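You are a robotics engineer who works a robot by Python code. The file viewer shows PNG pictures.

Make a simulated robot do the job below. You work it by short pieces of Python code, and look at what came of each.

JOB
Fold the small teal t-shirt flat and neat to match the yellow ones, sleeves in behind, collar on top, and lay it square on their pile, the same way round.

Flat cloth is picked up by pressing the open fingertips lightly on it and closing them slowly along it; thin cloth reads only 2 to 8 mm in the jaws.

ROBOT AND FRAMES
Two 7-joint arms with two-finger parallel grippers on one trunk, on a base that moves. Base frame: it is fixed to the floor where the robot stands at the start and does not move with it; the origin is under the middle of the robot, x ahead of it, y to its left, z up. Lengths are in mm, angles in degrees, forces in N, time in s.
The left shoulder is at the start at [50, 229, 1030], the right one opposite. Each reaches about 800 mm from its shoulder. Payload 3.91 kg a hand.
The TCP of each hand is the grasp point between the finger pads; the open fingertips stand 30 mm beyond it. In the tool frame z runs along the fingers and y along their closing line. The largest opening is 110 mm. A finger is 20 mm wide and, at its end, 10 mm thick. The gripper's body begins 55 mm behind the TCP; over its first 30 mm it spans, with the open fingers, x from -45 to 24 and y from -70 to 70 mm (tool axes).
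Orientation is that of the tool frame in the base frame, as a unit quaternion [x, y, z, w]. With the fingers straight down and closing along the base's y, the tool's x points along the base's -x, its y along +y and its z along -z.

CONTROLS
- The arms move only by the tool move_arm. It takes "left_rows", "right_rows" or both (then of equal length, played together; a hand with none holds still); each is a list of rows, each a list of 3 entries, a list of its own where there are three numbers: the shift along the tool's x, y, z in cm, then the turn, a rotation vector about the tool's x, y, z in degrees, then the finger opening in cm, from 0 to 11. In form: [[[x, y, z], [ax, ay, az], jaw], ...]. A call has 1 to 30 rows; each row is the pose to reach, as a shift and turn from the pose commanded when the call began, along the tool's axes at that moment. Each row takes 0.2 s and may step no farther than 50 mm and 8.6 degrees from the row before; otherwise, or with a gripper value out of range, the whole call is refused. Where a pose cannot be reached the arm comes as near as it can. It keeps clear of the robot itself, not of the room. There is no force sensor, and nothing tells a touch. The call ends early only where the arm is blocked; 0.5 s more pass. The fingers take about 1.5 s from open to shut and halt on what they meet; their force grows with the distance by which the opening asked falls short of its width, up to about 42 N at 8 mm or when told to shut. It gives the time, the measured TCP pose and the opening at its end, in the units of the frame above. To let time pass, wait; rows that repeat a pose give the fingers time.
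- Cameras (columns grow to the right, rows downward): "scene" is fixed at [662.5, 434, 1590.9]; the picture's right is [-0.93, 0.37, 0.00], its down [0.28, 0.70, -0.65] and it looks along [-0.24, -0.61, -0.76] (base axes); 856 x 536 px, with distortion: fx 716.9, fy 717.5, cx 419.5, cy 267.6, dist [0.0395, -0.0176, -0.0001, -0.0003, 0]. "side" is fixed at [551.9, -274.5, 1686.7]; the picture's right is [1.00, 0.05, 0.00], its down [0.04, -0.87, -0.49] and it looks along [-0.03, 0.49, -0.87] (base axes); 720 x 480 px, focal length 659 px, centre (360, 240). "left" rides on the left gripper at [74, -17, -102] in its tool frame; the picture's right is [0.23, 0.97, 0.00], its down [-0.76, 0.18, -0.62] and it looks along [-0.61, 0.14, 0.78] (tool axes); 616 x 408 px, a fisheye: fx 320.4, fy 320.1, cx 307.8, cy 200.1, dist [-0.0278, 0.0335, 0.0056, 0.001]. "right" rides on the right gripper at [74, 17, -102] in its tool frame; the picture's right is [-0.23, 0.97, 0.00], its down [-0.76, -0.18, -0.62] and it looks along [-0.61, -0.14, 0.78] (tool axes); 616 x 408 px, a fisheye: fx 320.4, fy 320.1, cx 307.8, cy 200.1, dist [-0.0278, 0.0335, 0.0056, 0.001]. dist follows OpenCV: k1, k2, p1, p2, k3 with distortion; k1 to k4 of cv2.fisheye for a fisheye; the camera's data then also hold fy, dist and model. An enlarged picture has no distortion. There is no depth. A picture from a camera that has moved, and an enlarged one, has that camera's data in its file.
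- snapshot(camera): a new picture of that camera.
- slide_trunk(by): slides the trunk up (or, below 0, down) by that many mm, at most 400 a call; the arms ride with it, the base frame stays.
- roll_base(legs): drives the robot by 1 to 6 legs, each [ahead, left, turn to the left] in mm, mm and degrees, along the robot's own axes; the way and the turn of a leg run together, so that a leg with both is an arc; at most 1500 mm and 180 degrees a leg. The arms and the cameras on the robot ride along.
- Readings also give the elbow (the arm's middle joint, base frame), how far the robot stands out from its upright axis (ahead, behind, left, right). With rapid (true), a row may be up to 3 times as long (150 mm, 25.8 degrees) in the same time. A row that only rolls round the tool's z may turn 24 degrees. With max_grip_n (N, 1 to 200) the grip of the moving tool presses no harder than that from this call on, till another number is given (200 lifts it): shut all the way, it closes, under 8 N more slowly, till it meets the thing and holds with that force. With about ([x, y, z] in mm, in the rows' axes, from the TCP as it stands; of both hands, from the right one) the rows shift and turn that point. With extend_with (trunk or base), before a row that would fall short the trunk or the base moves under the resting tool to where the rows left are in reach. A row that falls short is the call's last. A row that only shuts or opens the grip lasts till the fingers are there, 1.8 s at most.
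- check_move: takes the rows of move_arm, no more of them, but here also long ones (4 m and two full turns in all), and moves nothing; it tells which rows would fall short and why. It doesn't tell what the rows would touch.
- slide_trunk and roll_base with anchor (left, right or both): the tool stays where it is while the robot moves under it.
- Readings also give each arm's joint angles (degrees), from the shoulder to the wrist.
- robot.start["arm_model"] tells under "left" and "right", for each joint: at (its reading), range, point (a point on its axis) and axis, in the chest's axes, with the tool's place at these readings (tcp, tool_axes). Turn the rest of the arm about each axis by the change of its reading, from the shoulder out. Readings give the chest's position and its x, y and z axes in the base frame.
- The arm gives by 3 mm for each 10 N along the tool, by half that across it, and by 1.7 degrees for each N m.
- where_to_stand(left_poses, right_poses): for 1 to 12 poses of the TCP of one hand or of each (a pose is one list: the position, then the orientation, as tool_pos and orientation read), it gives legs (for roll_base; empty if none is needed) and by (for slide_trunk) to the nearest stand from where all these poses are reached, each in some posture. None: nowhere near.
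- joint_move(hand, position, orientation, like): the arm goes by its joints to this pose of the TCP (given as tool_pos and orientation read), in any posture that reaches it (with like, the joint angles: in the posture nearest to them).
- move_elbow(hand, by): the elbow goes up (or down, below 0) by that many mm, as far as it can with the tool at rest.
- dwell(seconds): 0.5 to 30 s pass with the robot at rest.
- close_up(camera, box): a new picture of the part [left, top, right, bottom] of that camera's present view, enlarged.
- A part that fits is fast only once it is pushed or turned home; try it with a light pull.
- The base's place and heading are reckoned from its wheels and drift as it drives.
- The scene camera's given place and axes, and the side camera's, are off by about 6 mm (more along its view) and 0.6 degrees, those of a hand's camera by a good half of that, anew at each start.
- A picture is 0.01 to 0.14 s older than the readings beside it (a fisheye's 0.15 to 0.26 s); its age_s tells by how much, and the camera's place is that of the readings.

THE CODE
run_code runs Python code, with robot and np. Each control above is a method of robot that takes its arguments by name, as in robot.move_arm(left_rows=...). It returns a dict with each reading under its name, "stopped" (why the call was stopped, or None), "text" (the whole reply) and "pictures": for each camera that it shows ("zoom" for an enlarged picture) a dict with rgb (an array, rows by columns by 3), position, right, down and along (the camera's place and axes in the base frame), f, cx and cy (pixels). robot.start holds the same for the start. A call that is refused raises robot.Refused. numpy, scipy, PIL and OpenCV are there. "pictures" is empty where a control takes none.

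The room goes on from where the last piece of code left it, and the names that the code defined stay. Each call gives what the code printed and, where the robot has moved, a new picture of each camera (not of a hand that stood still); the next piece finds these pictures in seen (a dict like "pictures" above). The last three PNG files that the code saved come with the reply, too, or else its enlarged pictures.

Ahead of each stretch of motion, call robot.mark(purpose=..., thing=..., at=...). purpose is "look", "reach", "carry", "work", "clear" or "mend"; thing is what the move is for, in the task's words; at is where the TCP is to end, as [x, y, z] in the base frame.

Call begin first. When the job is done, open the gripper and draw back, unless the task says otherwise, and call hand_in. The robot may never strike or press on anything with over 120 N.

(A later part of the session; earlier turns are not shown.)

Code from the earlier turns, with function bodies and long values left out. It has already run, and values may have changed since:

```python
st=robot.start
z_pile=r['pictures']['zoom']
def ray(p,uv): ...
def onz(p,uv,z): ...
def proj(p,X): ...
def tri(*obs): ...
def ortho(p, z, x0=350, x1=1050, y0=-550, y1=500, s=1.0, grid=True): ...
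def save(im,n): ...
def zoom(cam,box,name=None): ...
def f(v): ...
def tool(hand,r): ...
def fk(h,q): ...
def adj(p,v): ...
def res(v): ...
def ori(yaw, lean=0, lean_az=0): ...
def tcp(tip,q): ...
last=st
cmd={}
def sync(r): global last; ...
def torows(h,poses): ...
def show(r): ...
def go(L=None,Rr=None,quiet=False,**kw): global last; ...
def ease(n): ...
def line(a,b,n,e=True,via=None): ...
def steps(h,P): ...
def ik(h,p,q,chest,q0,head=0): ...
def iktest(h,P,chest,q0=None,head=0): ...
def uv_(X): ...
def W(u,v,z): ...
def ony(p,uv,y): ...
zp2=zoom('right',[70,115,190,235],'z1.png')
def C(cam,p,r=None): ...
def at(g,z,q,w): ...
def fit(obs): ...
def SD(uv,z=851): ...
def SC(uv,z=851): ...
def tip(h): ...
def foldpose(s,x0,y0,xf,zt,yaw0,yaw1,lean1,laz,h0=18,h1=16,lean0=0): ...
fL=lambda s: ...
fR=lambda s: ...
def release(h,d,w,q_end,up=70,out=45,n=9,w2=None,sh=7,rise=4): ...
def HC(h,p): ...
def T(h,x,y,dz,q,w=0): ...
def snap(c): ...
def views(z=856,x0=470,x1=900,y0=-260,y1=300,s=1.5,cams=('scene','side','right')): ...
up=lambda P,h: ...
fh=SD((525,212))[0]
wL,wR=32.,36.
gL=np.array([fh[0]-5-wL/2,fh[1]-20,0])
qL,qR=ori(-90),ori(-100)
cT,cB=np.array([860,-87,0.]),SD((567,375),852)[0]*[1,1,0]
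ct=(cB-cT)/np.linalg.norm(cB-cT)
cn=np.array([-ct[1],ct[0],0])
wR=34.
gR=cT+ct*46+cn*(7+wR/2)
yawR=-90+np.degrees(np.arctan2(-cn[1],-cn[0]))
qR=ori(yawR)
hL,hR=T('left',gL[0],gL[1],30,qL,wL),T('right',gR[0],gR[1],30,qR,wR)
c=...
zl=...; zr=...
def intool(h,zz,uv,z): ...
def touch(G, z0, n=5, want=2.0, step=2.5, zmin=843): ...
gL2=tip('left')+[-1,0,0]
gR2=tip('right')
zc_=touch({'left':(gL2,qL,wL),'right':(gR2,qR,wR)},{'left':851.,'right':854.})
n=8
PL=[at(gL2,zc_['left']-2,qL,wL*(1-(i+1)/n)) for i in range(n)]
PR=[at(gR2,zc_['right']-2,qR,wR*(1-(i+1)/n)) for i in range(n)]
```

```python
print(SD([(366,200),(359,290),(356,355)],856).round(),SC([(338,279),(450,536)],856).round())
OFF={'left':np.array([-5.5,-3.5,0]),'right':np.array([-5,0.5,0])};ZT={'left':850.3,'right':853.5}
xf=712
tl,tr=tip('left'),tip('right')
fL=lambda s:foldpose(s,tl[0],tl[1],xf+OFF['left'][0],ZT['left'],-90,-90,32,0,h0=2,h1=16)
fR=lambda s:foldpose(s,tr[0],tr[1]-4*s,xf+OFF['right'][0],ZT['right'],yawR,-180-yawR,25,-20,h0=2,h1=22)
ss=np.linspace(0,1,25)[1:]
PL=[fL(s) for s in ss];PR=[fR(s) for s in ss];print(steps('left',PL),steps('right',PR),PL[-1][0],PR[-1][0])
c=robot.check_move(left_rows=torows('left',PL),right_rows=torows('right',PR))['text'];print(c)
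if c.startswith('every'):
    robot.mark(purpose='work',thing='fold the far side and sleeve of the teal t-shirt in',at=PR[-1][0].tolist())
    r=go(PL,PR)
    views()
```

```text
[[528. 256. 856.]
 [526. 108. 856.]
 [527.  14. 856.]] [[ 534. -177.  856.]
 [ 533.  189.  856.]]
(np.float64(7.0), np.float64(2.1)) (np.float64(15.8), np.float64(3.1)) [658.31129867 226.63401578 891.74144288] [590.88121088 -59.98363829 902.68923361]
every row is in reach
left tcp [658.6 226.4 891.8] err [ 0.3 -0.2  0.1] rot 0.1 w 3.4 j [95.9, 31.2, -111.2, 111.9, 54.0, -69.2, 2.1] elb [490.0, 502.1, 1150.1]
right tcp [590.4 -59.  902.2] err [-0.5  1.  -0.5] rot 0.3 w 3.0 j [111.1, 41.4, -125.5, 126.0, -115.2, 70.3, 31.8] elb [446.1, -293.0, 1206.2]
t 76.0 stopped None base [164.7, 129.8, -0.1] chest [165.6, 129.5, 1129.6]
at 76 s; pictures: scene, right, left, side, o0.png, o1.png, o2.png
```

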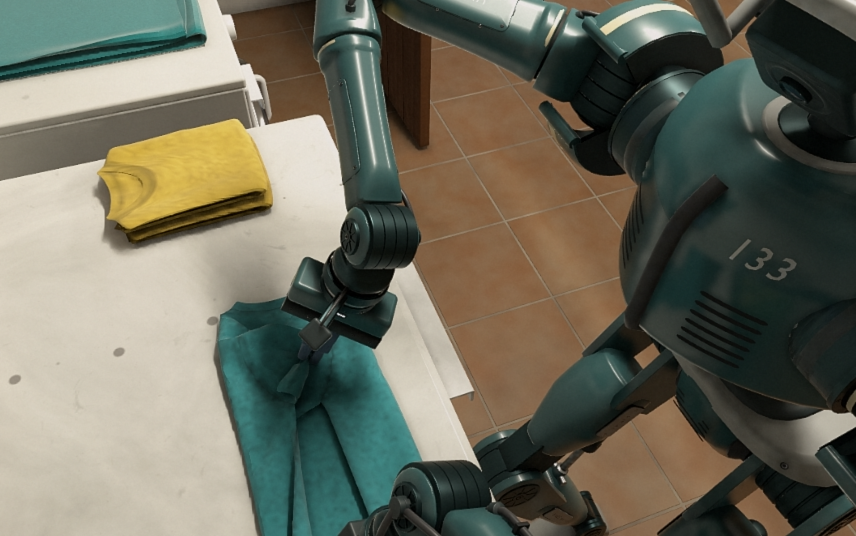

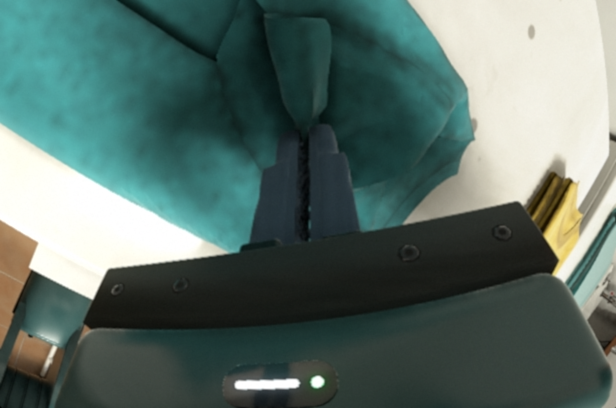

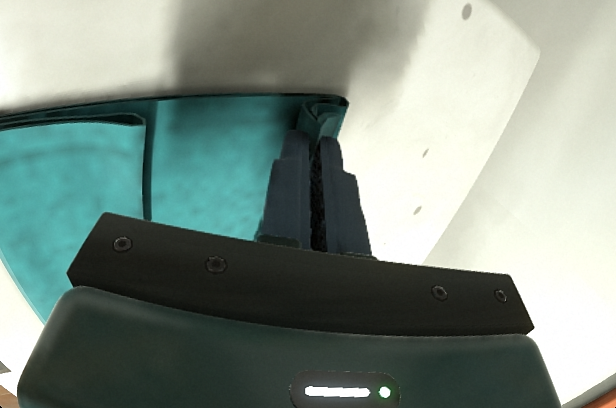

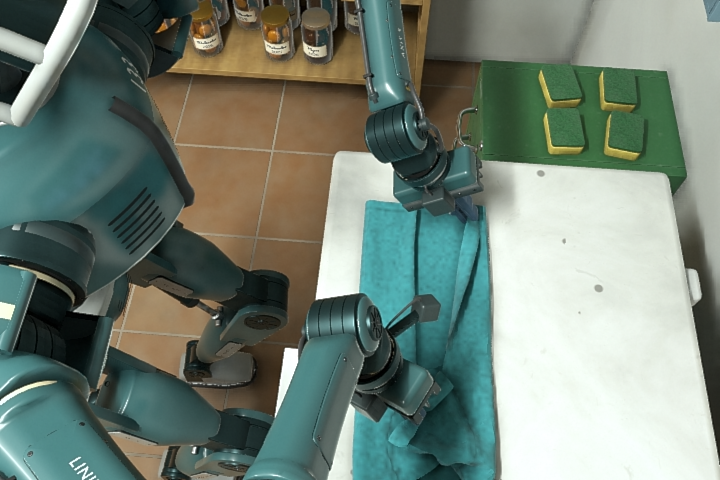

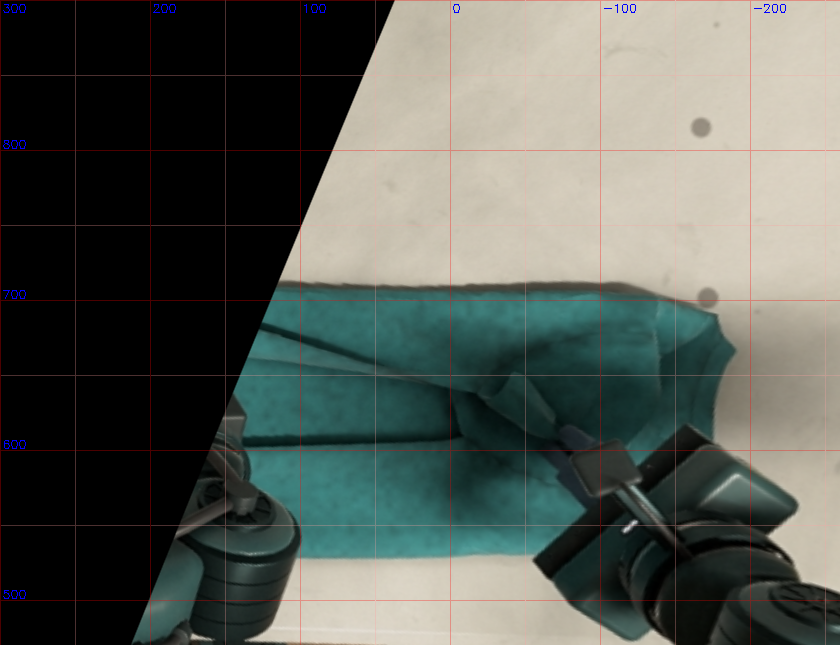

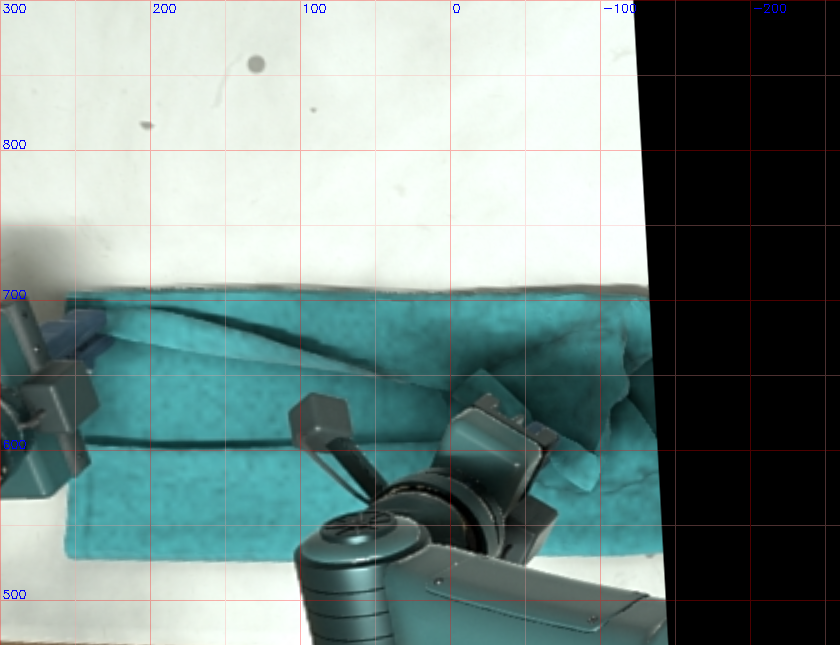

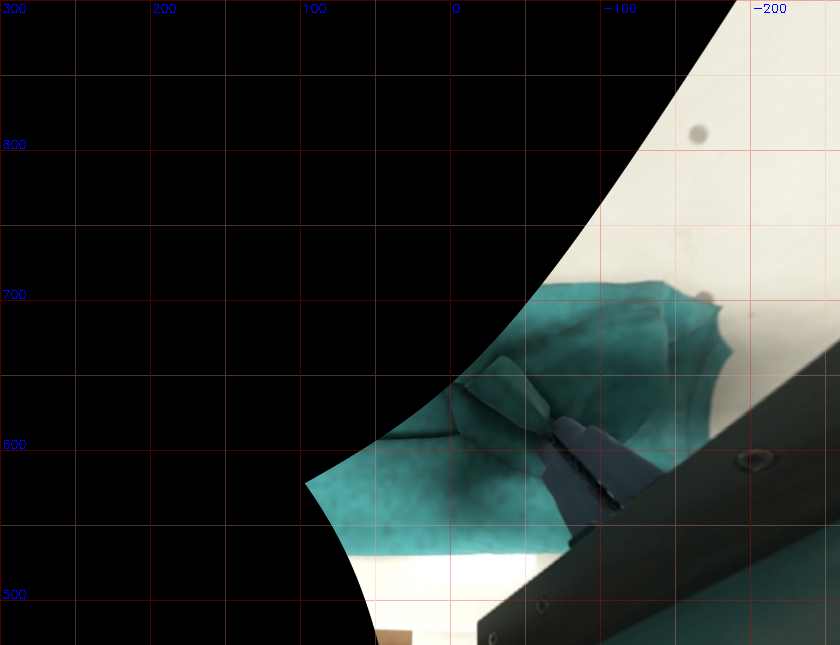

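```python
z1=zoom('scene',[200,280,340,430],'z1.png');z2=zoom('right',[230,0,500,240],'z2.png');z3=zoom('left',[260,70,370,160],'z3.png')
```

```text
at 76 s; pictures: z1.png, z2.png, z3.png
```

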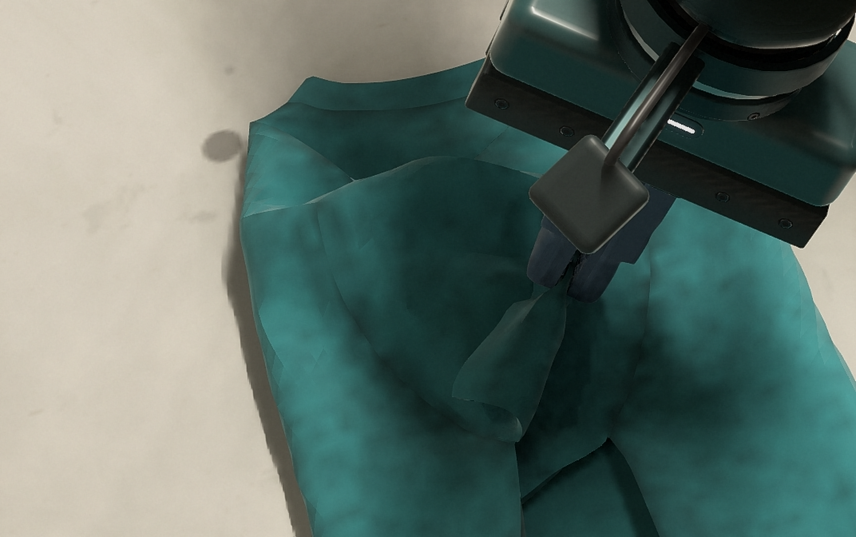

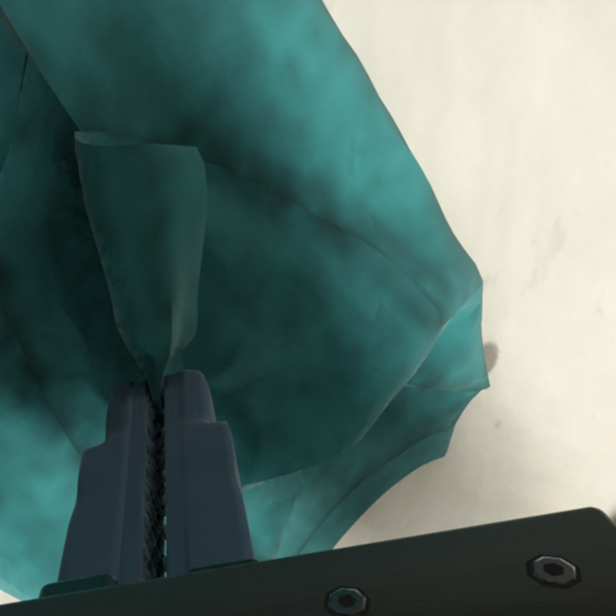

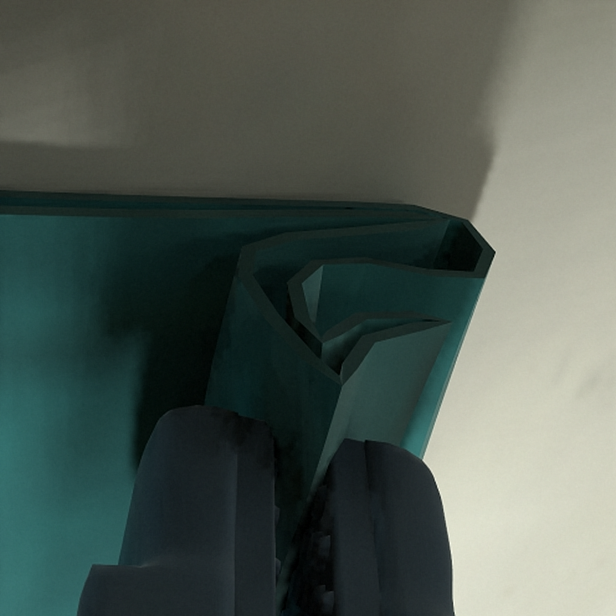

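```python
a=cmd['right'];b=(a[0]+[-10,14,2],a[1],0)
r=go(None,line(a,b,6,via=a[0]+[-5,9,16]))
z1=zoom('scene',[200,280,340,430],'z1.png');z2=zoom('right',[230,0,500,240],'z2.png')
p=snap('scene');save(ortho(C('scene',p),858,470,800,-260,100,s=2),'o0.png')
```

```text
left tcp [658.6 226.3 891.9] err [ 0.3 -0.3  0.2] rot 0.1 w 3.4 j [95.9, 31.2, -111.2, 111.9, 54.0, -69.2, 2.1] elb [490.0, 502.1, 1150.1]
right tcp [580.5 -45.1 904.8] err [-0.4  0.9  0.1] rot 0.3 w 3.0 j [110.8, 39.2, -124.2, 127.4, -114.7, 72.0, 34.8] elb [453.2, -283.0, 1208.0]
t 77.5 stopped None base [164.7, 129.8, -0.1] chest [165.5, 129.4, 1129.6]
at 78 s; pictures: scene, right, side, z1.png, z2.png, o0.png
```

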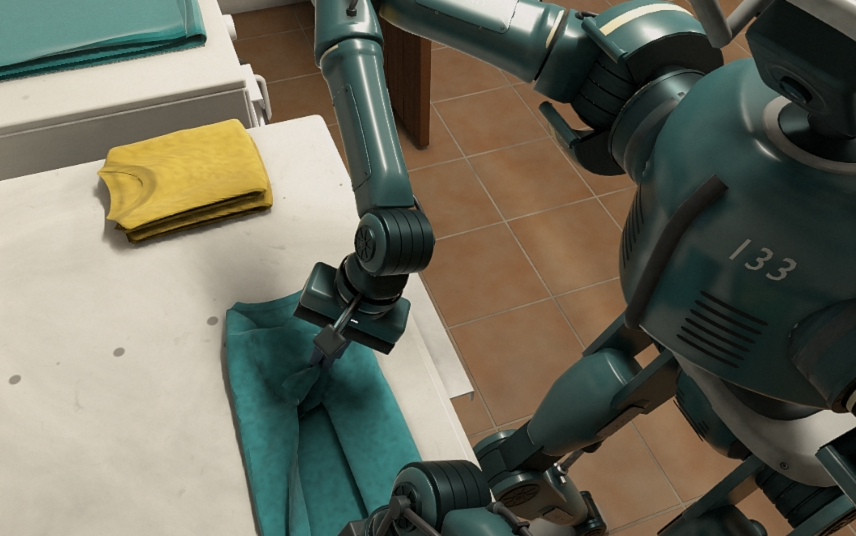

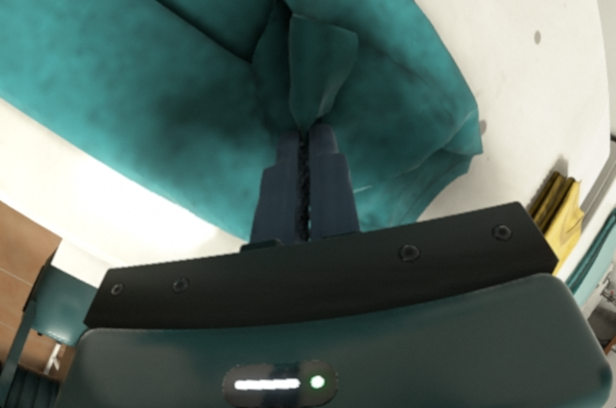

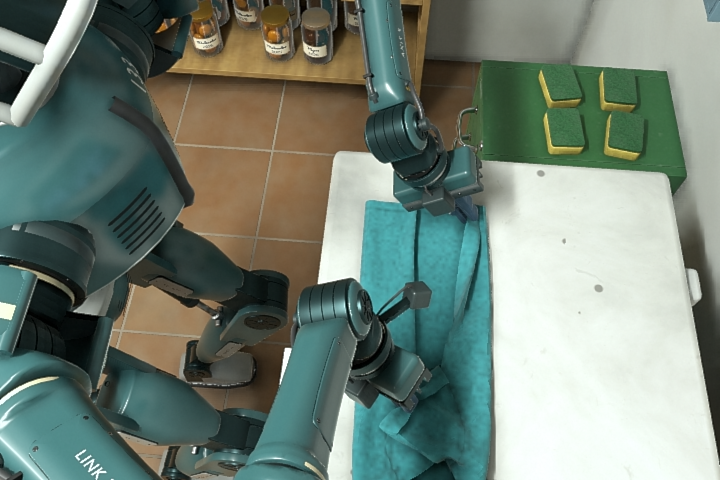

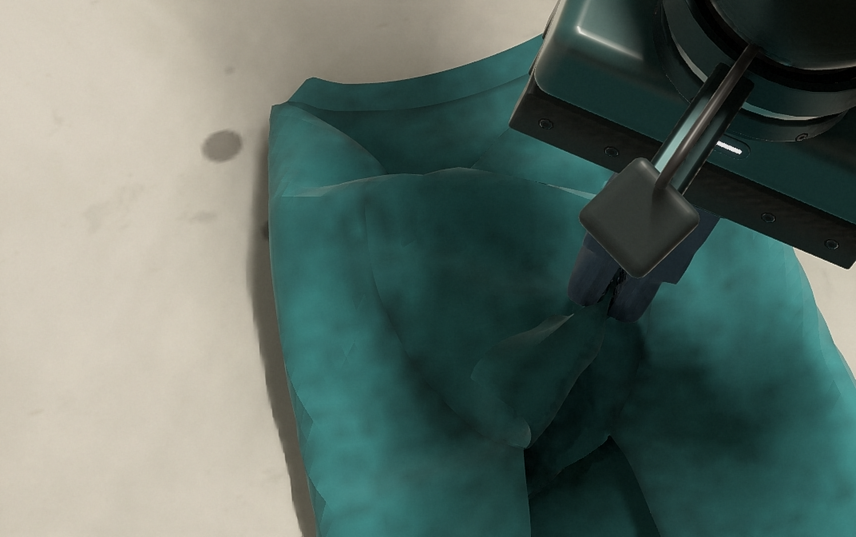

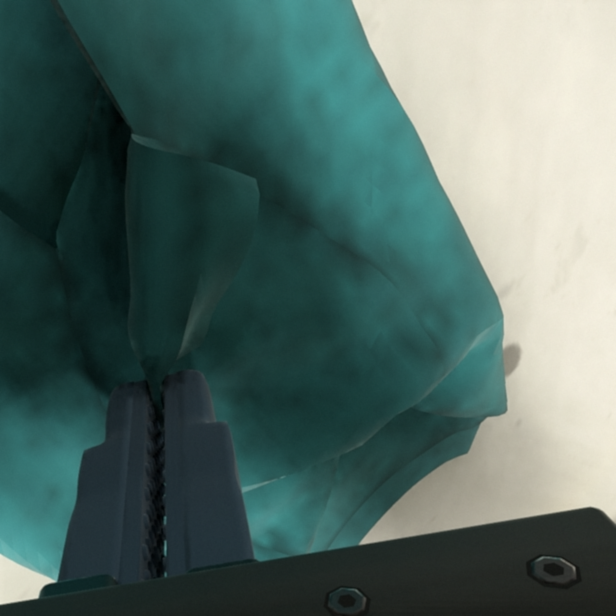

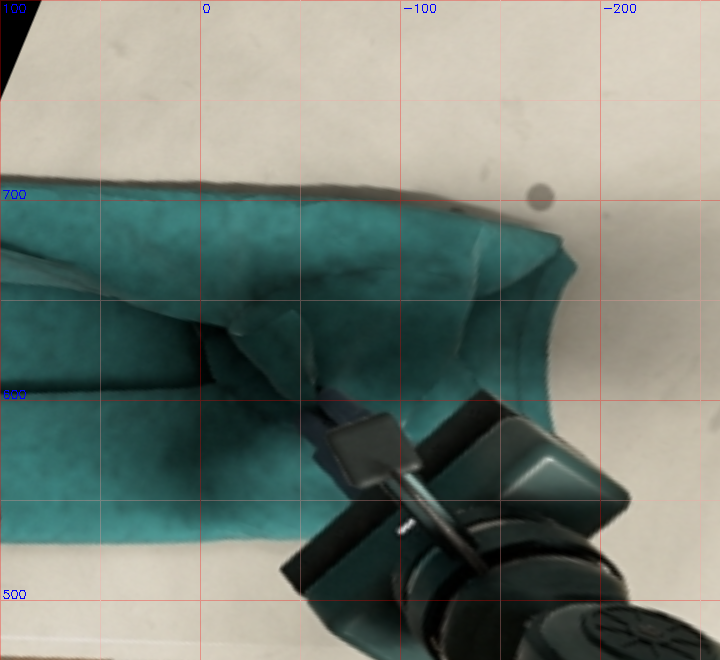

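```python
a=cmd['right'];b=(a[0]+[12,-14,-2],a[1],0)
PR=line(a,b,5,via=a[0]+[6,-7,14]);aL=cmd['left'];PL=[aL]*5
keep=dict(cmd);cmd['right']=b
PR+=release('right',[-0.9,0.3,0],24,ori(-122),up=60,out=10,w2=12,n=7);PL+=release('left',[-1,0,0],24,ori(-90),up=60,out=10,w2=12,n=7)
cmd.update(keep)
c=robot.check_move(left_rows=torows('left',PL),right_rows=torows('right',PR))['text'];print(c,steps('left',PL),steps('right',PR))
if c.startswith('every'):
    robot.mark(purpose='clear',thing='far side of the teal t-shirt',at=PR[-1][0].tolist())
    r=go(PL,PR)
    z1=zoom('scene',[200,280,360,460],'z1.png');z2=zoom('right',[200,0,520,260],'z2.png');z3=zoom('left',[230,40,390,190],'z3.png')
```

```text
every row is in reach (np.float64(12.9), np.float64(6.0)) (np.float64(12.3), np.float64(4.7))
left tcp [663.8 226.5 956.3] err [-0.4 -0.1  0. ] rot 0.1 w 11.8 j [100.3, 26.0, -101.4, 87.9, 99.4, -83.6, -29.4] elb [499.0, 476.1, 1176.9]
right tcp [595.8 -60.8 966. ] err [0.  0.5 0.5] rot 0.5 w 11.8 j [115.5, 44.4, -116.8, 109.8, -75.3, 76.1, 1.2] elb [430.0, -303.9, 1222.0]
t 81.7 stopped None base [164.7, 129.8, -0.1] chest [165.4, 129.4, 1129.3]
at 82 s; pictures: scene, right, left, side, z1.png, z2.png, z3.png
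```

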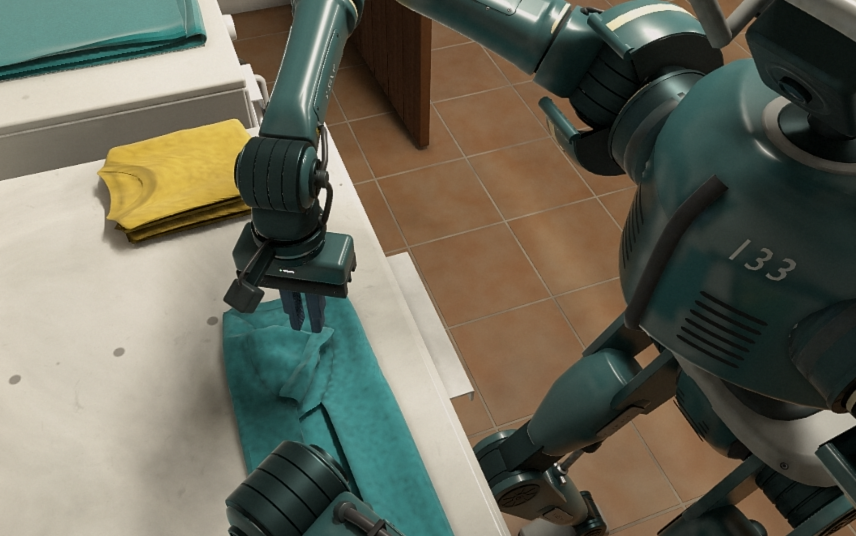

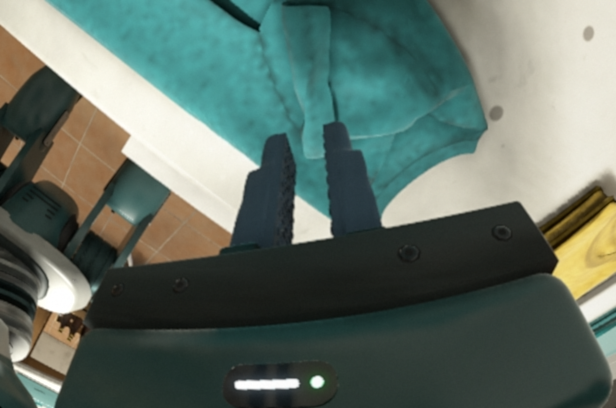

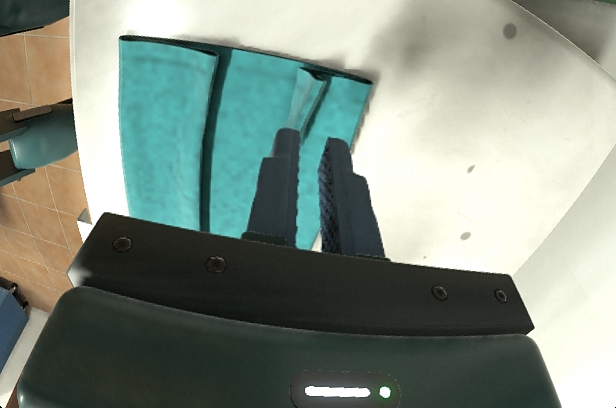

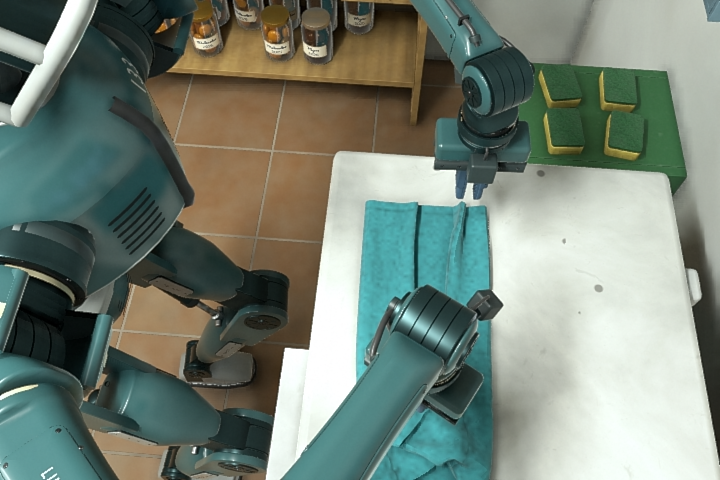

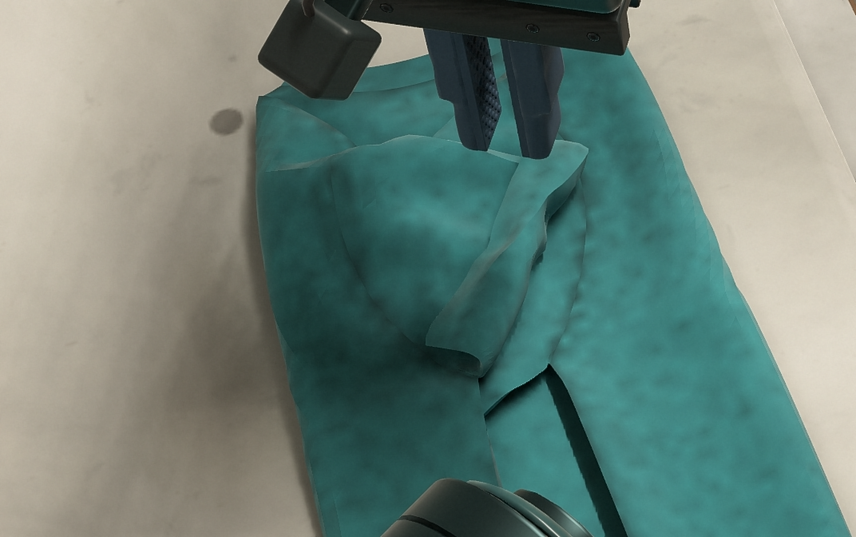

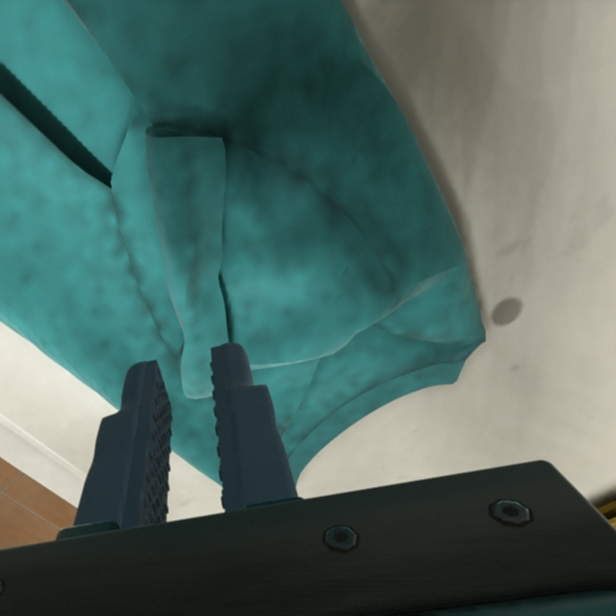

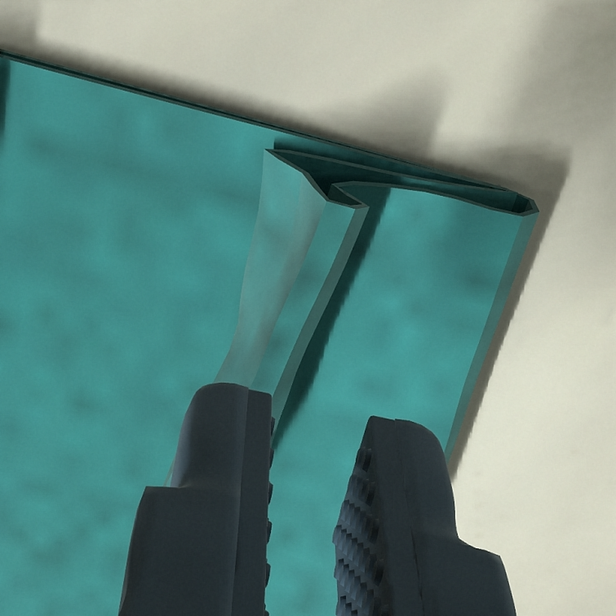

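```python
a,b=C('scene',z1),HC('right',z2)
for n,p1,p2 in (('cuff bottom',(426,344),(224,138)),('armpit',(480,378),(150,133)),('roll end',(588,148),(186,397)),('corner',(258,96),(485,340)),('collar',(283,84),(456,382)),('crease',(268,171),(462,266)),('top edge',(415,136),(325,356)),('near armpit',(549,365),(111,185))):
    print(n,tri((a,p1),(b,p2)))
zs=zoom('side',[420,190,510,260],'z1.png')
save(np.hstack([ortho(HC('right',seen['right']),866,500,760,-220,60,s=2),ortho(C('scene',seen['scene']),866,500,760,-220,60,s=2)]),'o1.png')
save(np.hstack([ortho(HC('left',seen['left']),862,500,760,20,300,s=2),ortho(C('side',seen['side']),862,500,760,20,300,s=2)]),'o2.png')
```

```text
cuff bottom (array([651.3, -26. , 869.6]), [0.0, 0.0])
armpit (array([634.8,  -6.1, 866.4]), [1.3, 1.3])
roll end (array([565.8, -91.5, 869.1]), [0.2, 0.2])
corner (array([ 686. , -174.5,  861.3]), [0.4, 0.4])
collar (array([ 676.2, -300.2,  720.5]), [4.0, 4.0])
crease (array([ 690.2, -125.1,  874.6]), [0.5, 0.5])
top edge (array([ 629.9, -116.1,  879.6]), [0.9, 0.9])
near armpit (array([609.4,  -6.3, 858.5]), [0.2, 0.2])
at 82 s; pictures: z1.png, o1.png, o2.png
```

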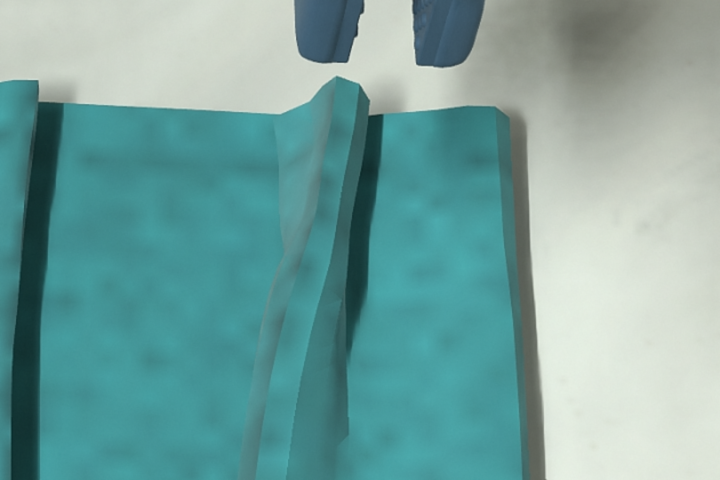

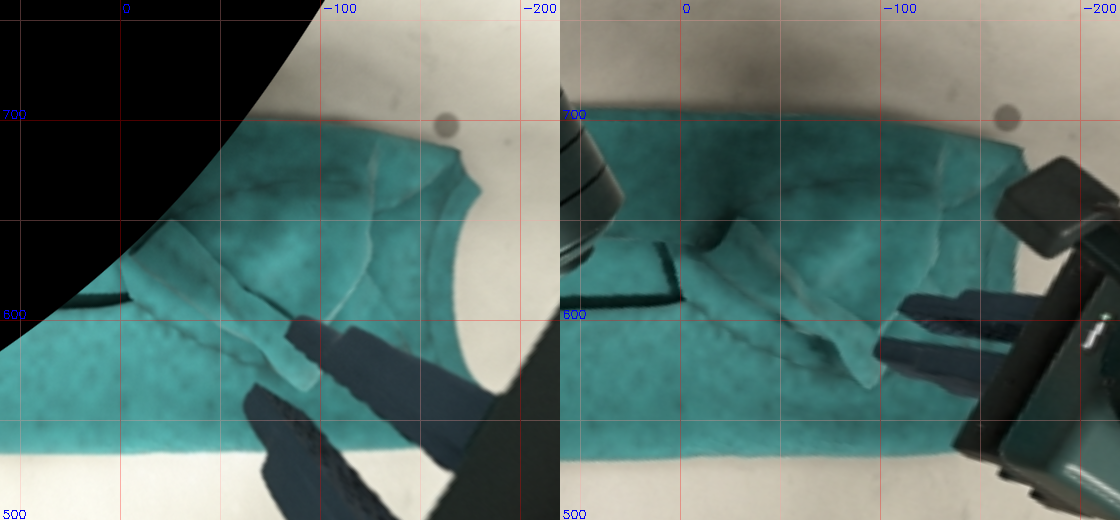

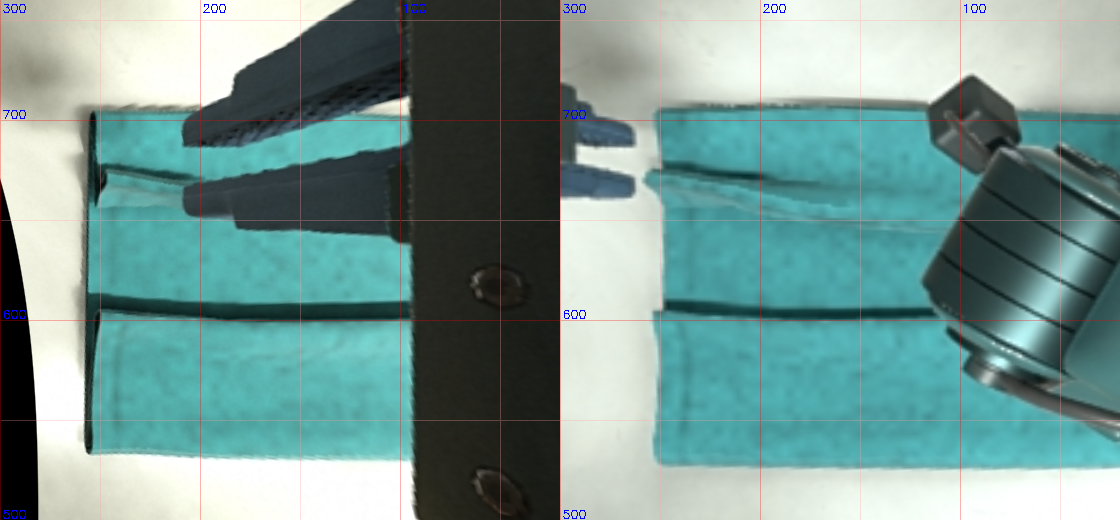

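```python
def spread(h,xy,dz,yaw,az,lean,wmax,n):
    q=ori(yaw,lean,az);a=np.radians(az);l=np.radians(lean)
    yh=np.array([np.cos(a)*np.cos(l),np.sin(a)*np.cos(l),np.sin(l)])
    t0=np.array([xy[0],xy[1],ZT[h]+dz])+OFF[h]
    return [(tcp(t0+yh*w/2,q),q,w) for w in np.linspace(0,wmax,n+1)]
SL=spread('left',(690,226),5,-90,180,6,50,12);SR=spread('right',(645,-78),8.5,-127,143,5,70,12)
PL=line(cmd['left'],SL[0],8,via=SL[0][0]+[0,0,50])+SL[1:];PR=line(cmd['right'],SR[0],8,via=SR[0][0]+[0,0,60])+SR[1:]
PL=[(p,q,0 if 2<i<8 else w) for i,(p,q,w) in enumerate(PL)];PR=[(p,q,0 if 2<i<8 else w) for i,(p,q,w) in enumerate(PR)]
c=robot.check_move(left_rows=torows('left',PL),right_rows=torows('right',PR))['text'];print(c,steps('left',PL),steps('right',PR))
if c.startswith('every'):
    robot.mark(purpose='work',thing='spread the far cuff and side edge of the teal t-shirt flat',at=PR[-1][0].tolist())
    r=go(PL,PR)
    z1=zoom('scene',[200,280,400,470],'z1.png');z2=zoom('right',[130,0,520,260],'z2.png');z3=zoom('left',[170,30,420,210],'z3.png')
```

```text
every row is in reach (np.float64(12.8), np.float64(1.0)) (np.float64(14.9), np.float64(1.2))
left tcp [662.6 221.8 887.7] err [-0.2 -0.7 -0. ] rot 0.3 w 49.8 j [92.6, 22.6, -103.8, 81.1, 99.5, -81.2, -33.0] elb [510.0, 459.1, 1139.0]
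right tcp [614.3 -57.8 894.7] err [ 0.1  0.3 -0.2] rot 0.3 w 69.9 j [105.7, 41.0, -119.4, 101.8, -76.5, 69.2, 1.5] elb [454.0, -289.9, 1187.0]
t 86.0 stopped None base [164.7, 129.8, -0.1] chest [165.4, 129.4, 1130.2]
at 86 s; pictures: scene, right, left, side, z1.png, z2.png, z3.png
```

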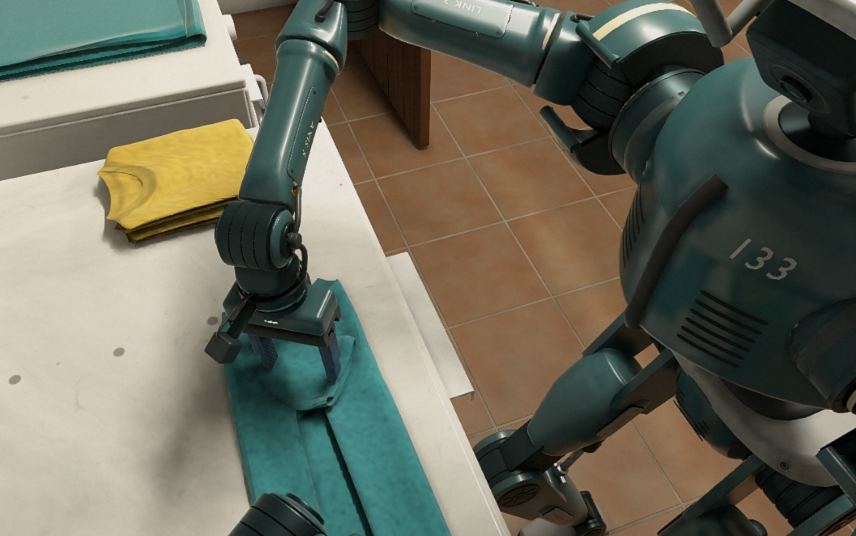

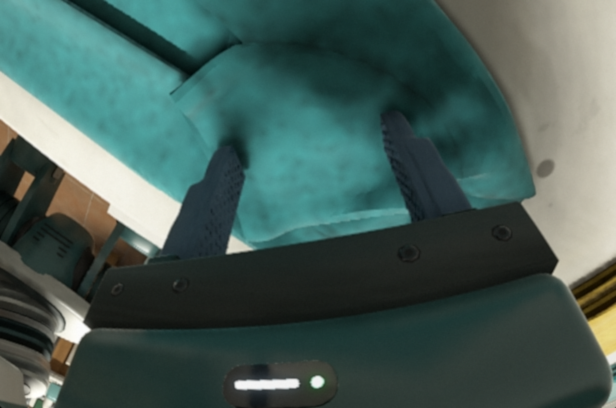

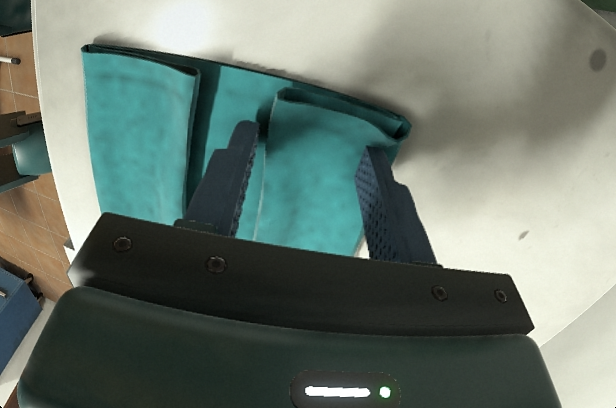

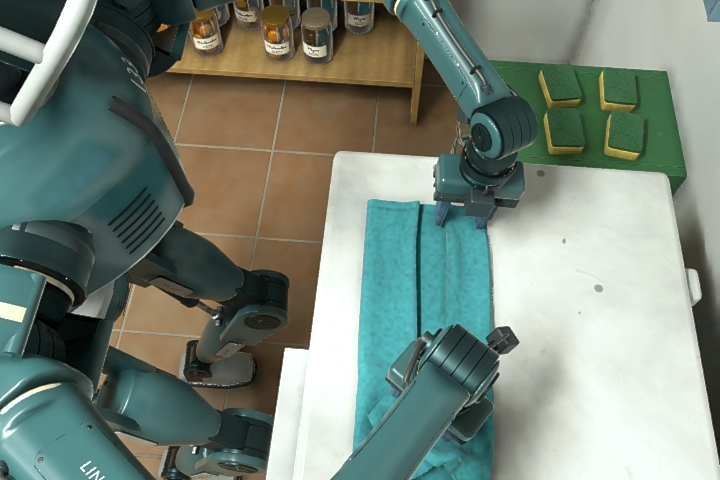

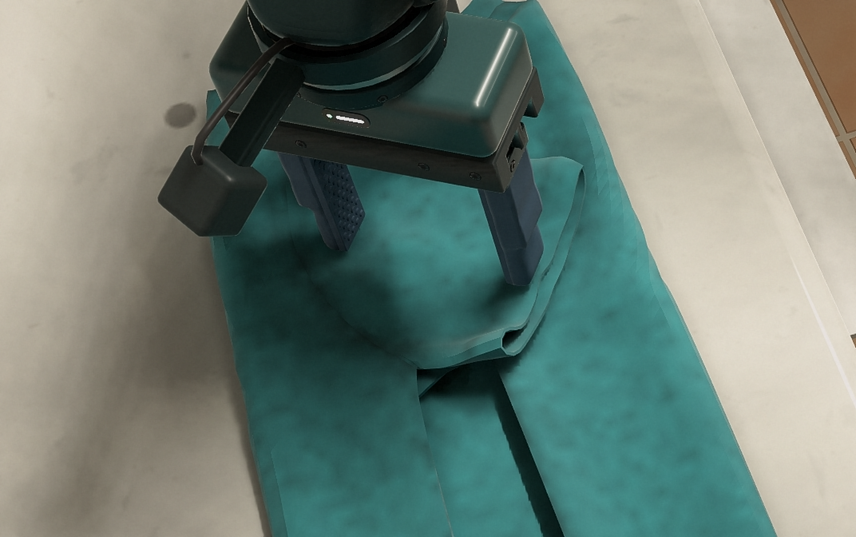

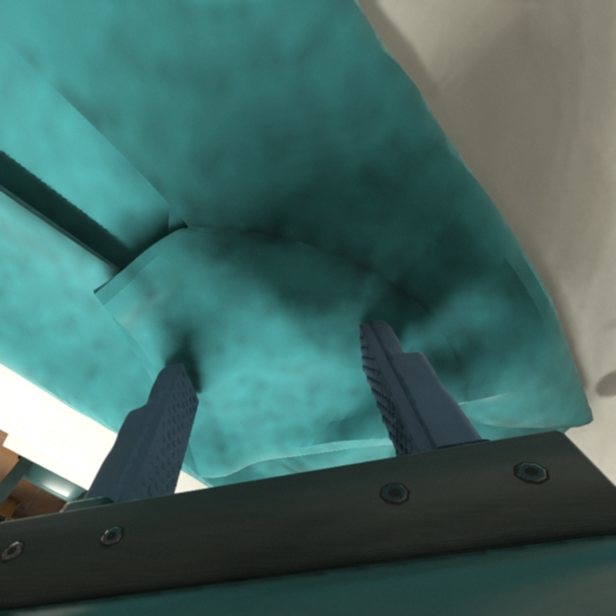

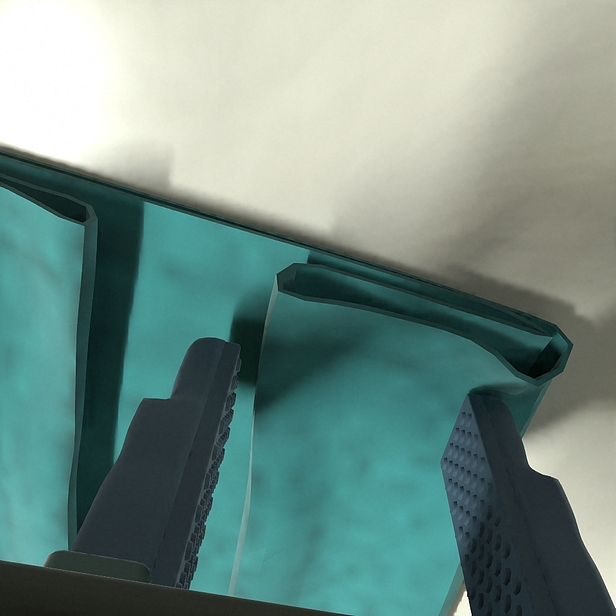

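```python
a=cmd['left'];L3=T('left',600,200,130,ori(-70),45)
b=cmd['right'];R3=T('right',665,-140,110,ori(-160),45)
PL=line(a,L3,9,via=a[0]+[0,0,100]);PR=line(b,R3,9,via=b[0]+[0,0,90])
PL=[(p,q,w if i>1 else a[2]) for i,(p,q,w) in enumerate(PL)];PR=[(p,q,w if i>1 else b[2]) for i,(p,q,w) in enumerate(PR)]
robot.mark(purpose='clear',thing='teal t-shirt',at=R3[0].tolist())
r=go(PL,PR)
z1=zoom('scene',[200,260,420,460],'z1.png');z2=zoom('right',[130,0,520,260],'z2.png')
save(np.vstack([ortho(C(c,snap(c)),860,480,760,-240,300,s=1.6) for c in('scene','side')]),'o1.png')
```

```text
left tcp [ 594.3  196.5 1009.8] err [-0.2  0.  -0.5] rot 0.0 w 45.2 j [107.3, 26.5, -98.4, 101.5, 105.0, -86.4, 3.3] elb [489.9, 478.1, 1213.1]
right tcp [ 659.5 -139.7  993.5] err [-0.5 -0.2  0. ] rot 0.4 w 45.2 j [117.3, 47.0, -119.4, 92.8, -71.6, 80.8, 19.7] elb [418.9, -315.2, 1224.8]
t 88.7 stopped None base [164.7, 129.8, -0.1] chest [165.5, 129.4, 1131.1]
at 89 s; pictures: scene, right, left, side, z1.png, z2.png, o1.png
```

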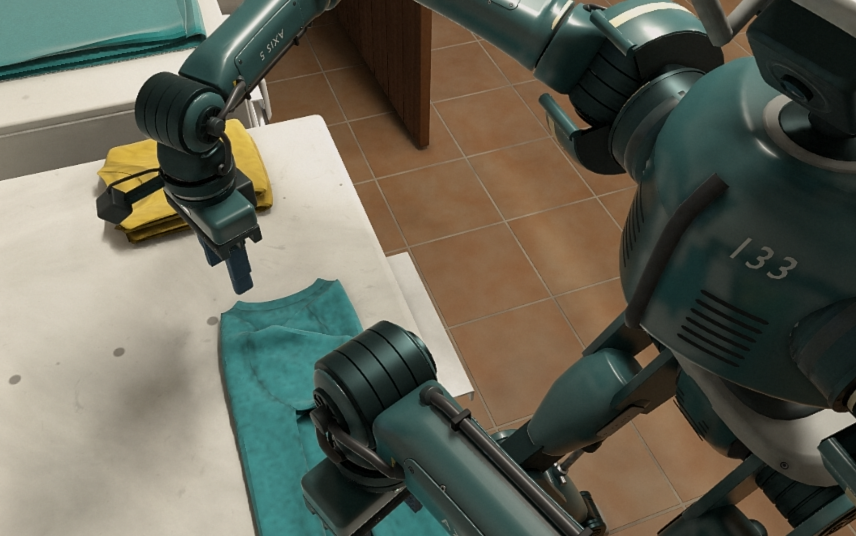

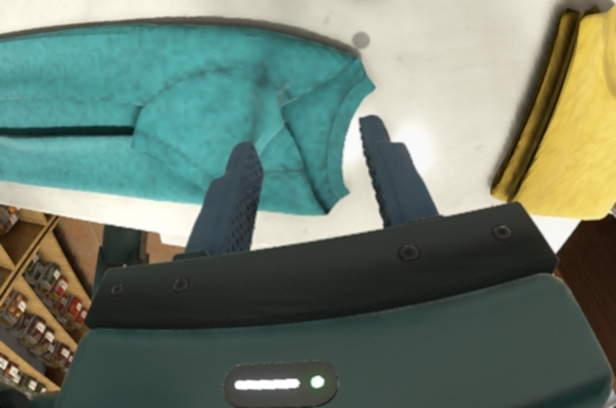

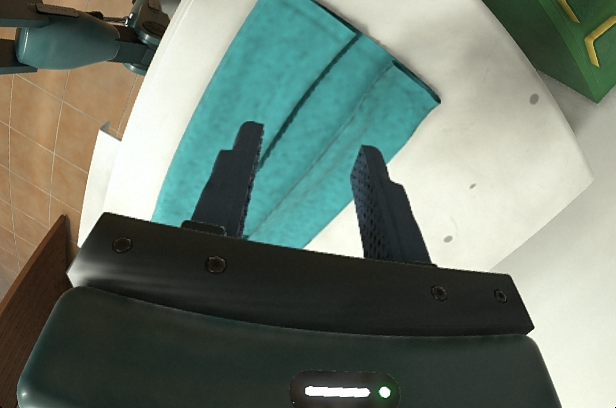

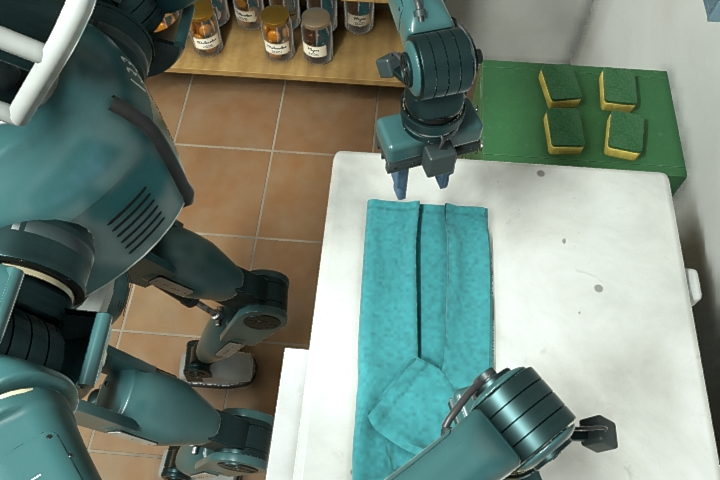

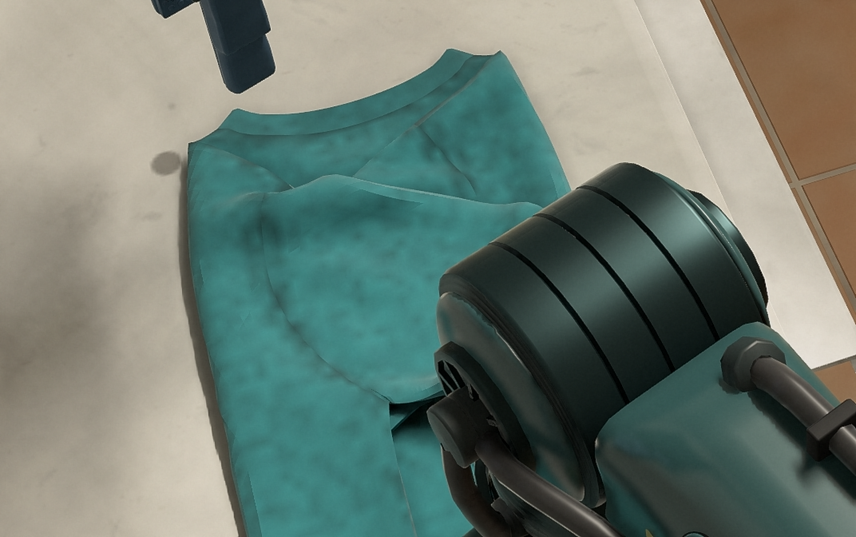

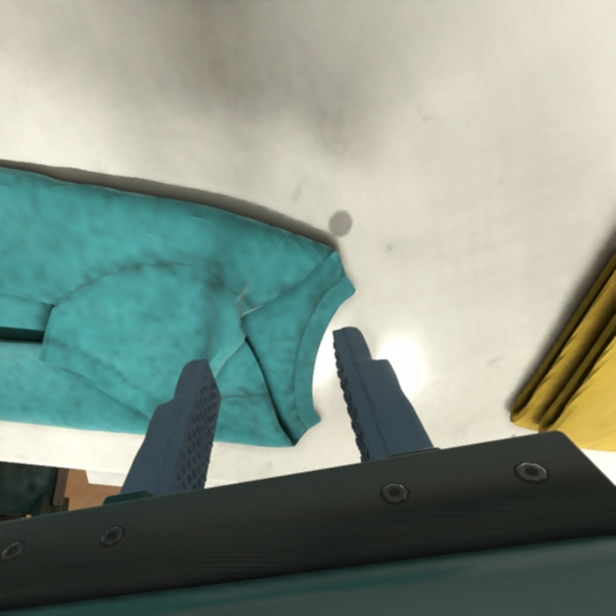

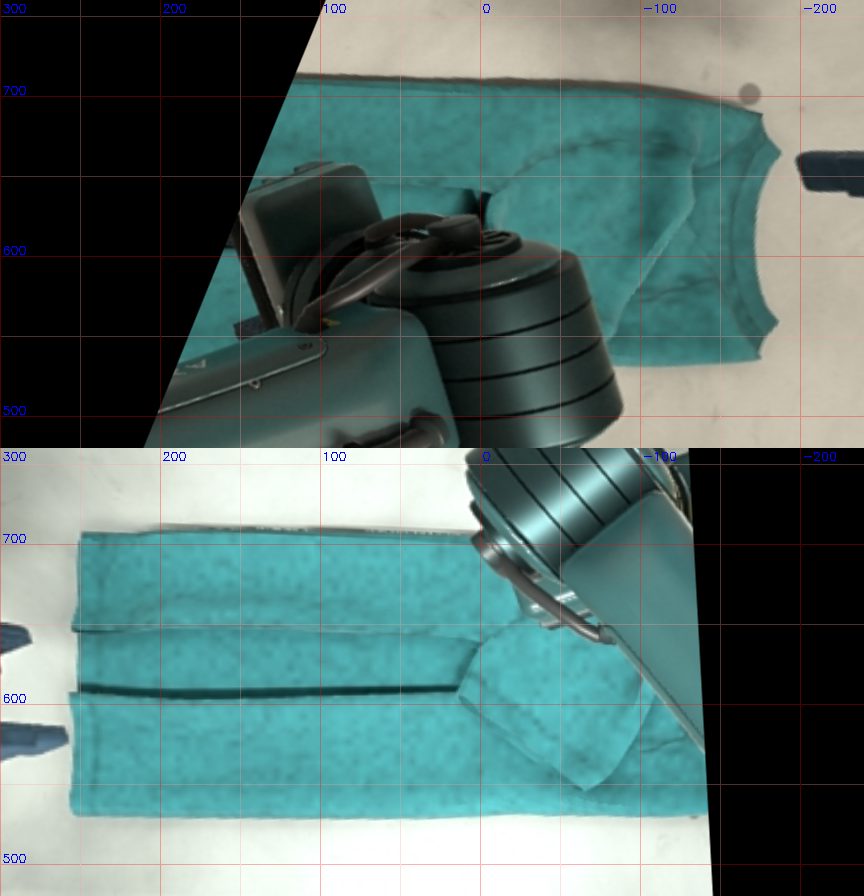

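```python
zy=zoom('right',[470,0,616,230],'z1.png')
a=C('scene',z_pile);b=HC('right',zy)
r1={'right_tool_pos':[485,3.2,1274.4],'right_orientation':st['right_orientation']}
c_=C('right',zp2,r1);c_['position']=c_['position']-OFF['right']
print('top fold -y',tri((a,(566,88)),(c_,(103,266))))
print('top fold +y',tri((a,(648,295)),(c_,(392,190))))
print('low fold +y',tri((a,(667,341)),(c_,(427,162))))
print('top shoulder -y',tri((a,(192,177)),(c_,(335,522))))
print('speck',tri((a,(706,322)),(c_,(372,123))))
save(np.hstack([ortho(a,888,540,840,-570,-300,s=2),ortho(c_,888,540,840,-570,-300,s=2)]),'o1.png')
save(ortho(HC('right',snap('right')),888,540,840,-570,-300,s=2),'o2.png')
```

```text
top fold -y (array([ 585.9, -516.5,  888.7]), [0.5, 0.5])
top fold +y (array([ 584.3, -349.2,  885.8]), [0.8, 0.8])
low fold +y (array([ 581.5, -337.9,  865. ]), [0.4, 0.4])
top shoulder -y (array([ 774.8, -516.4,  887.6]), [0.8, 0.8])
speck (array([ 559.4, -360.9,  850.9]), [1.2, 1.2])
at 89 s; pictures: z1.png, o1.png, o2.png
```

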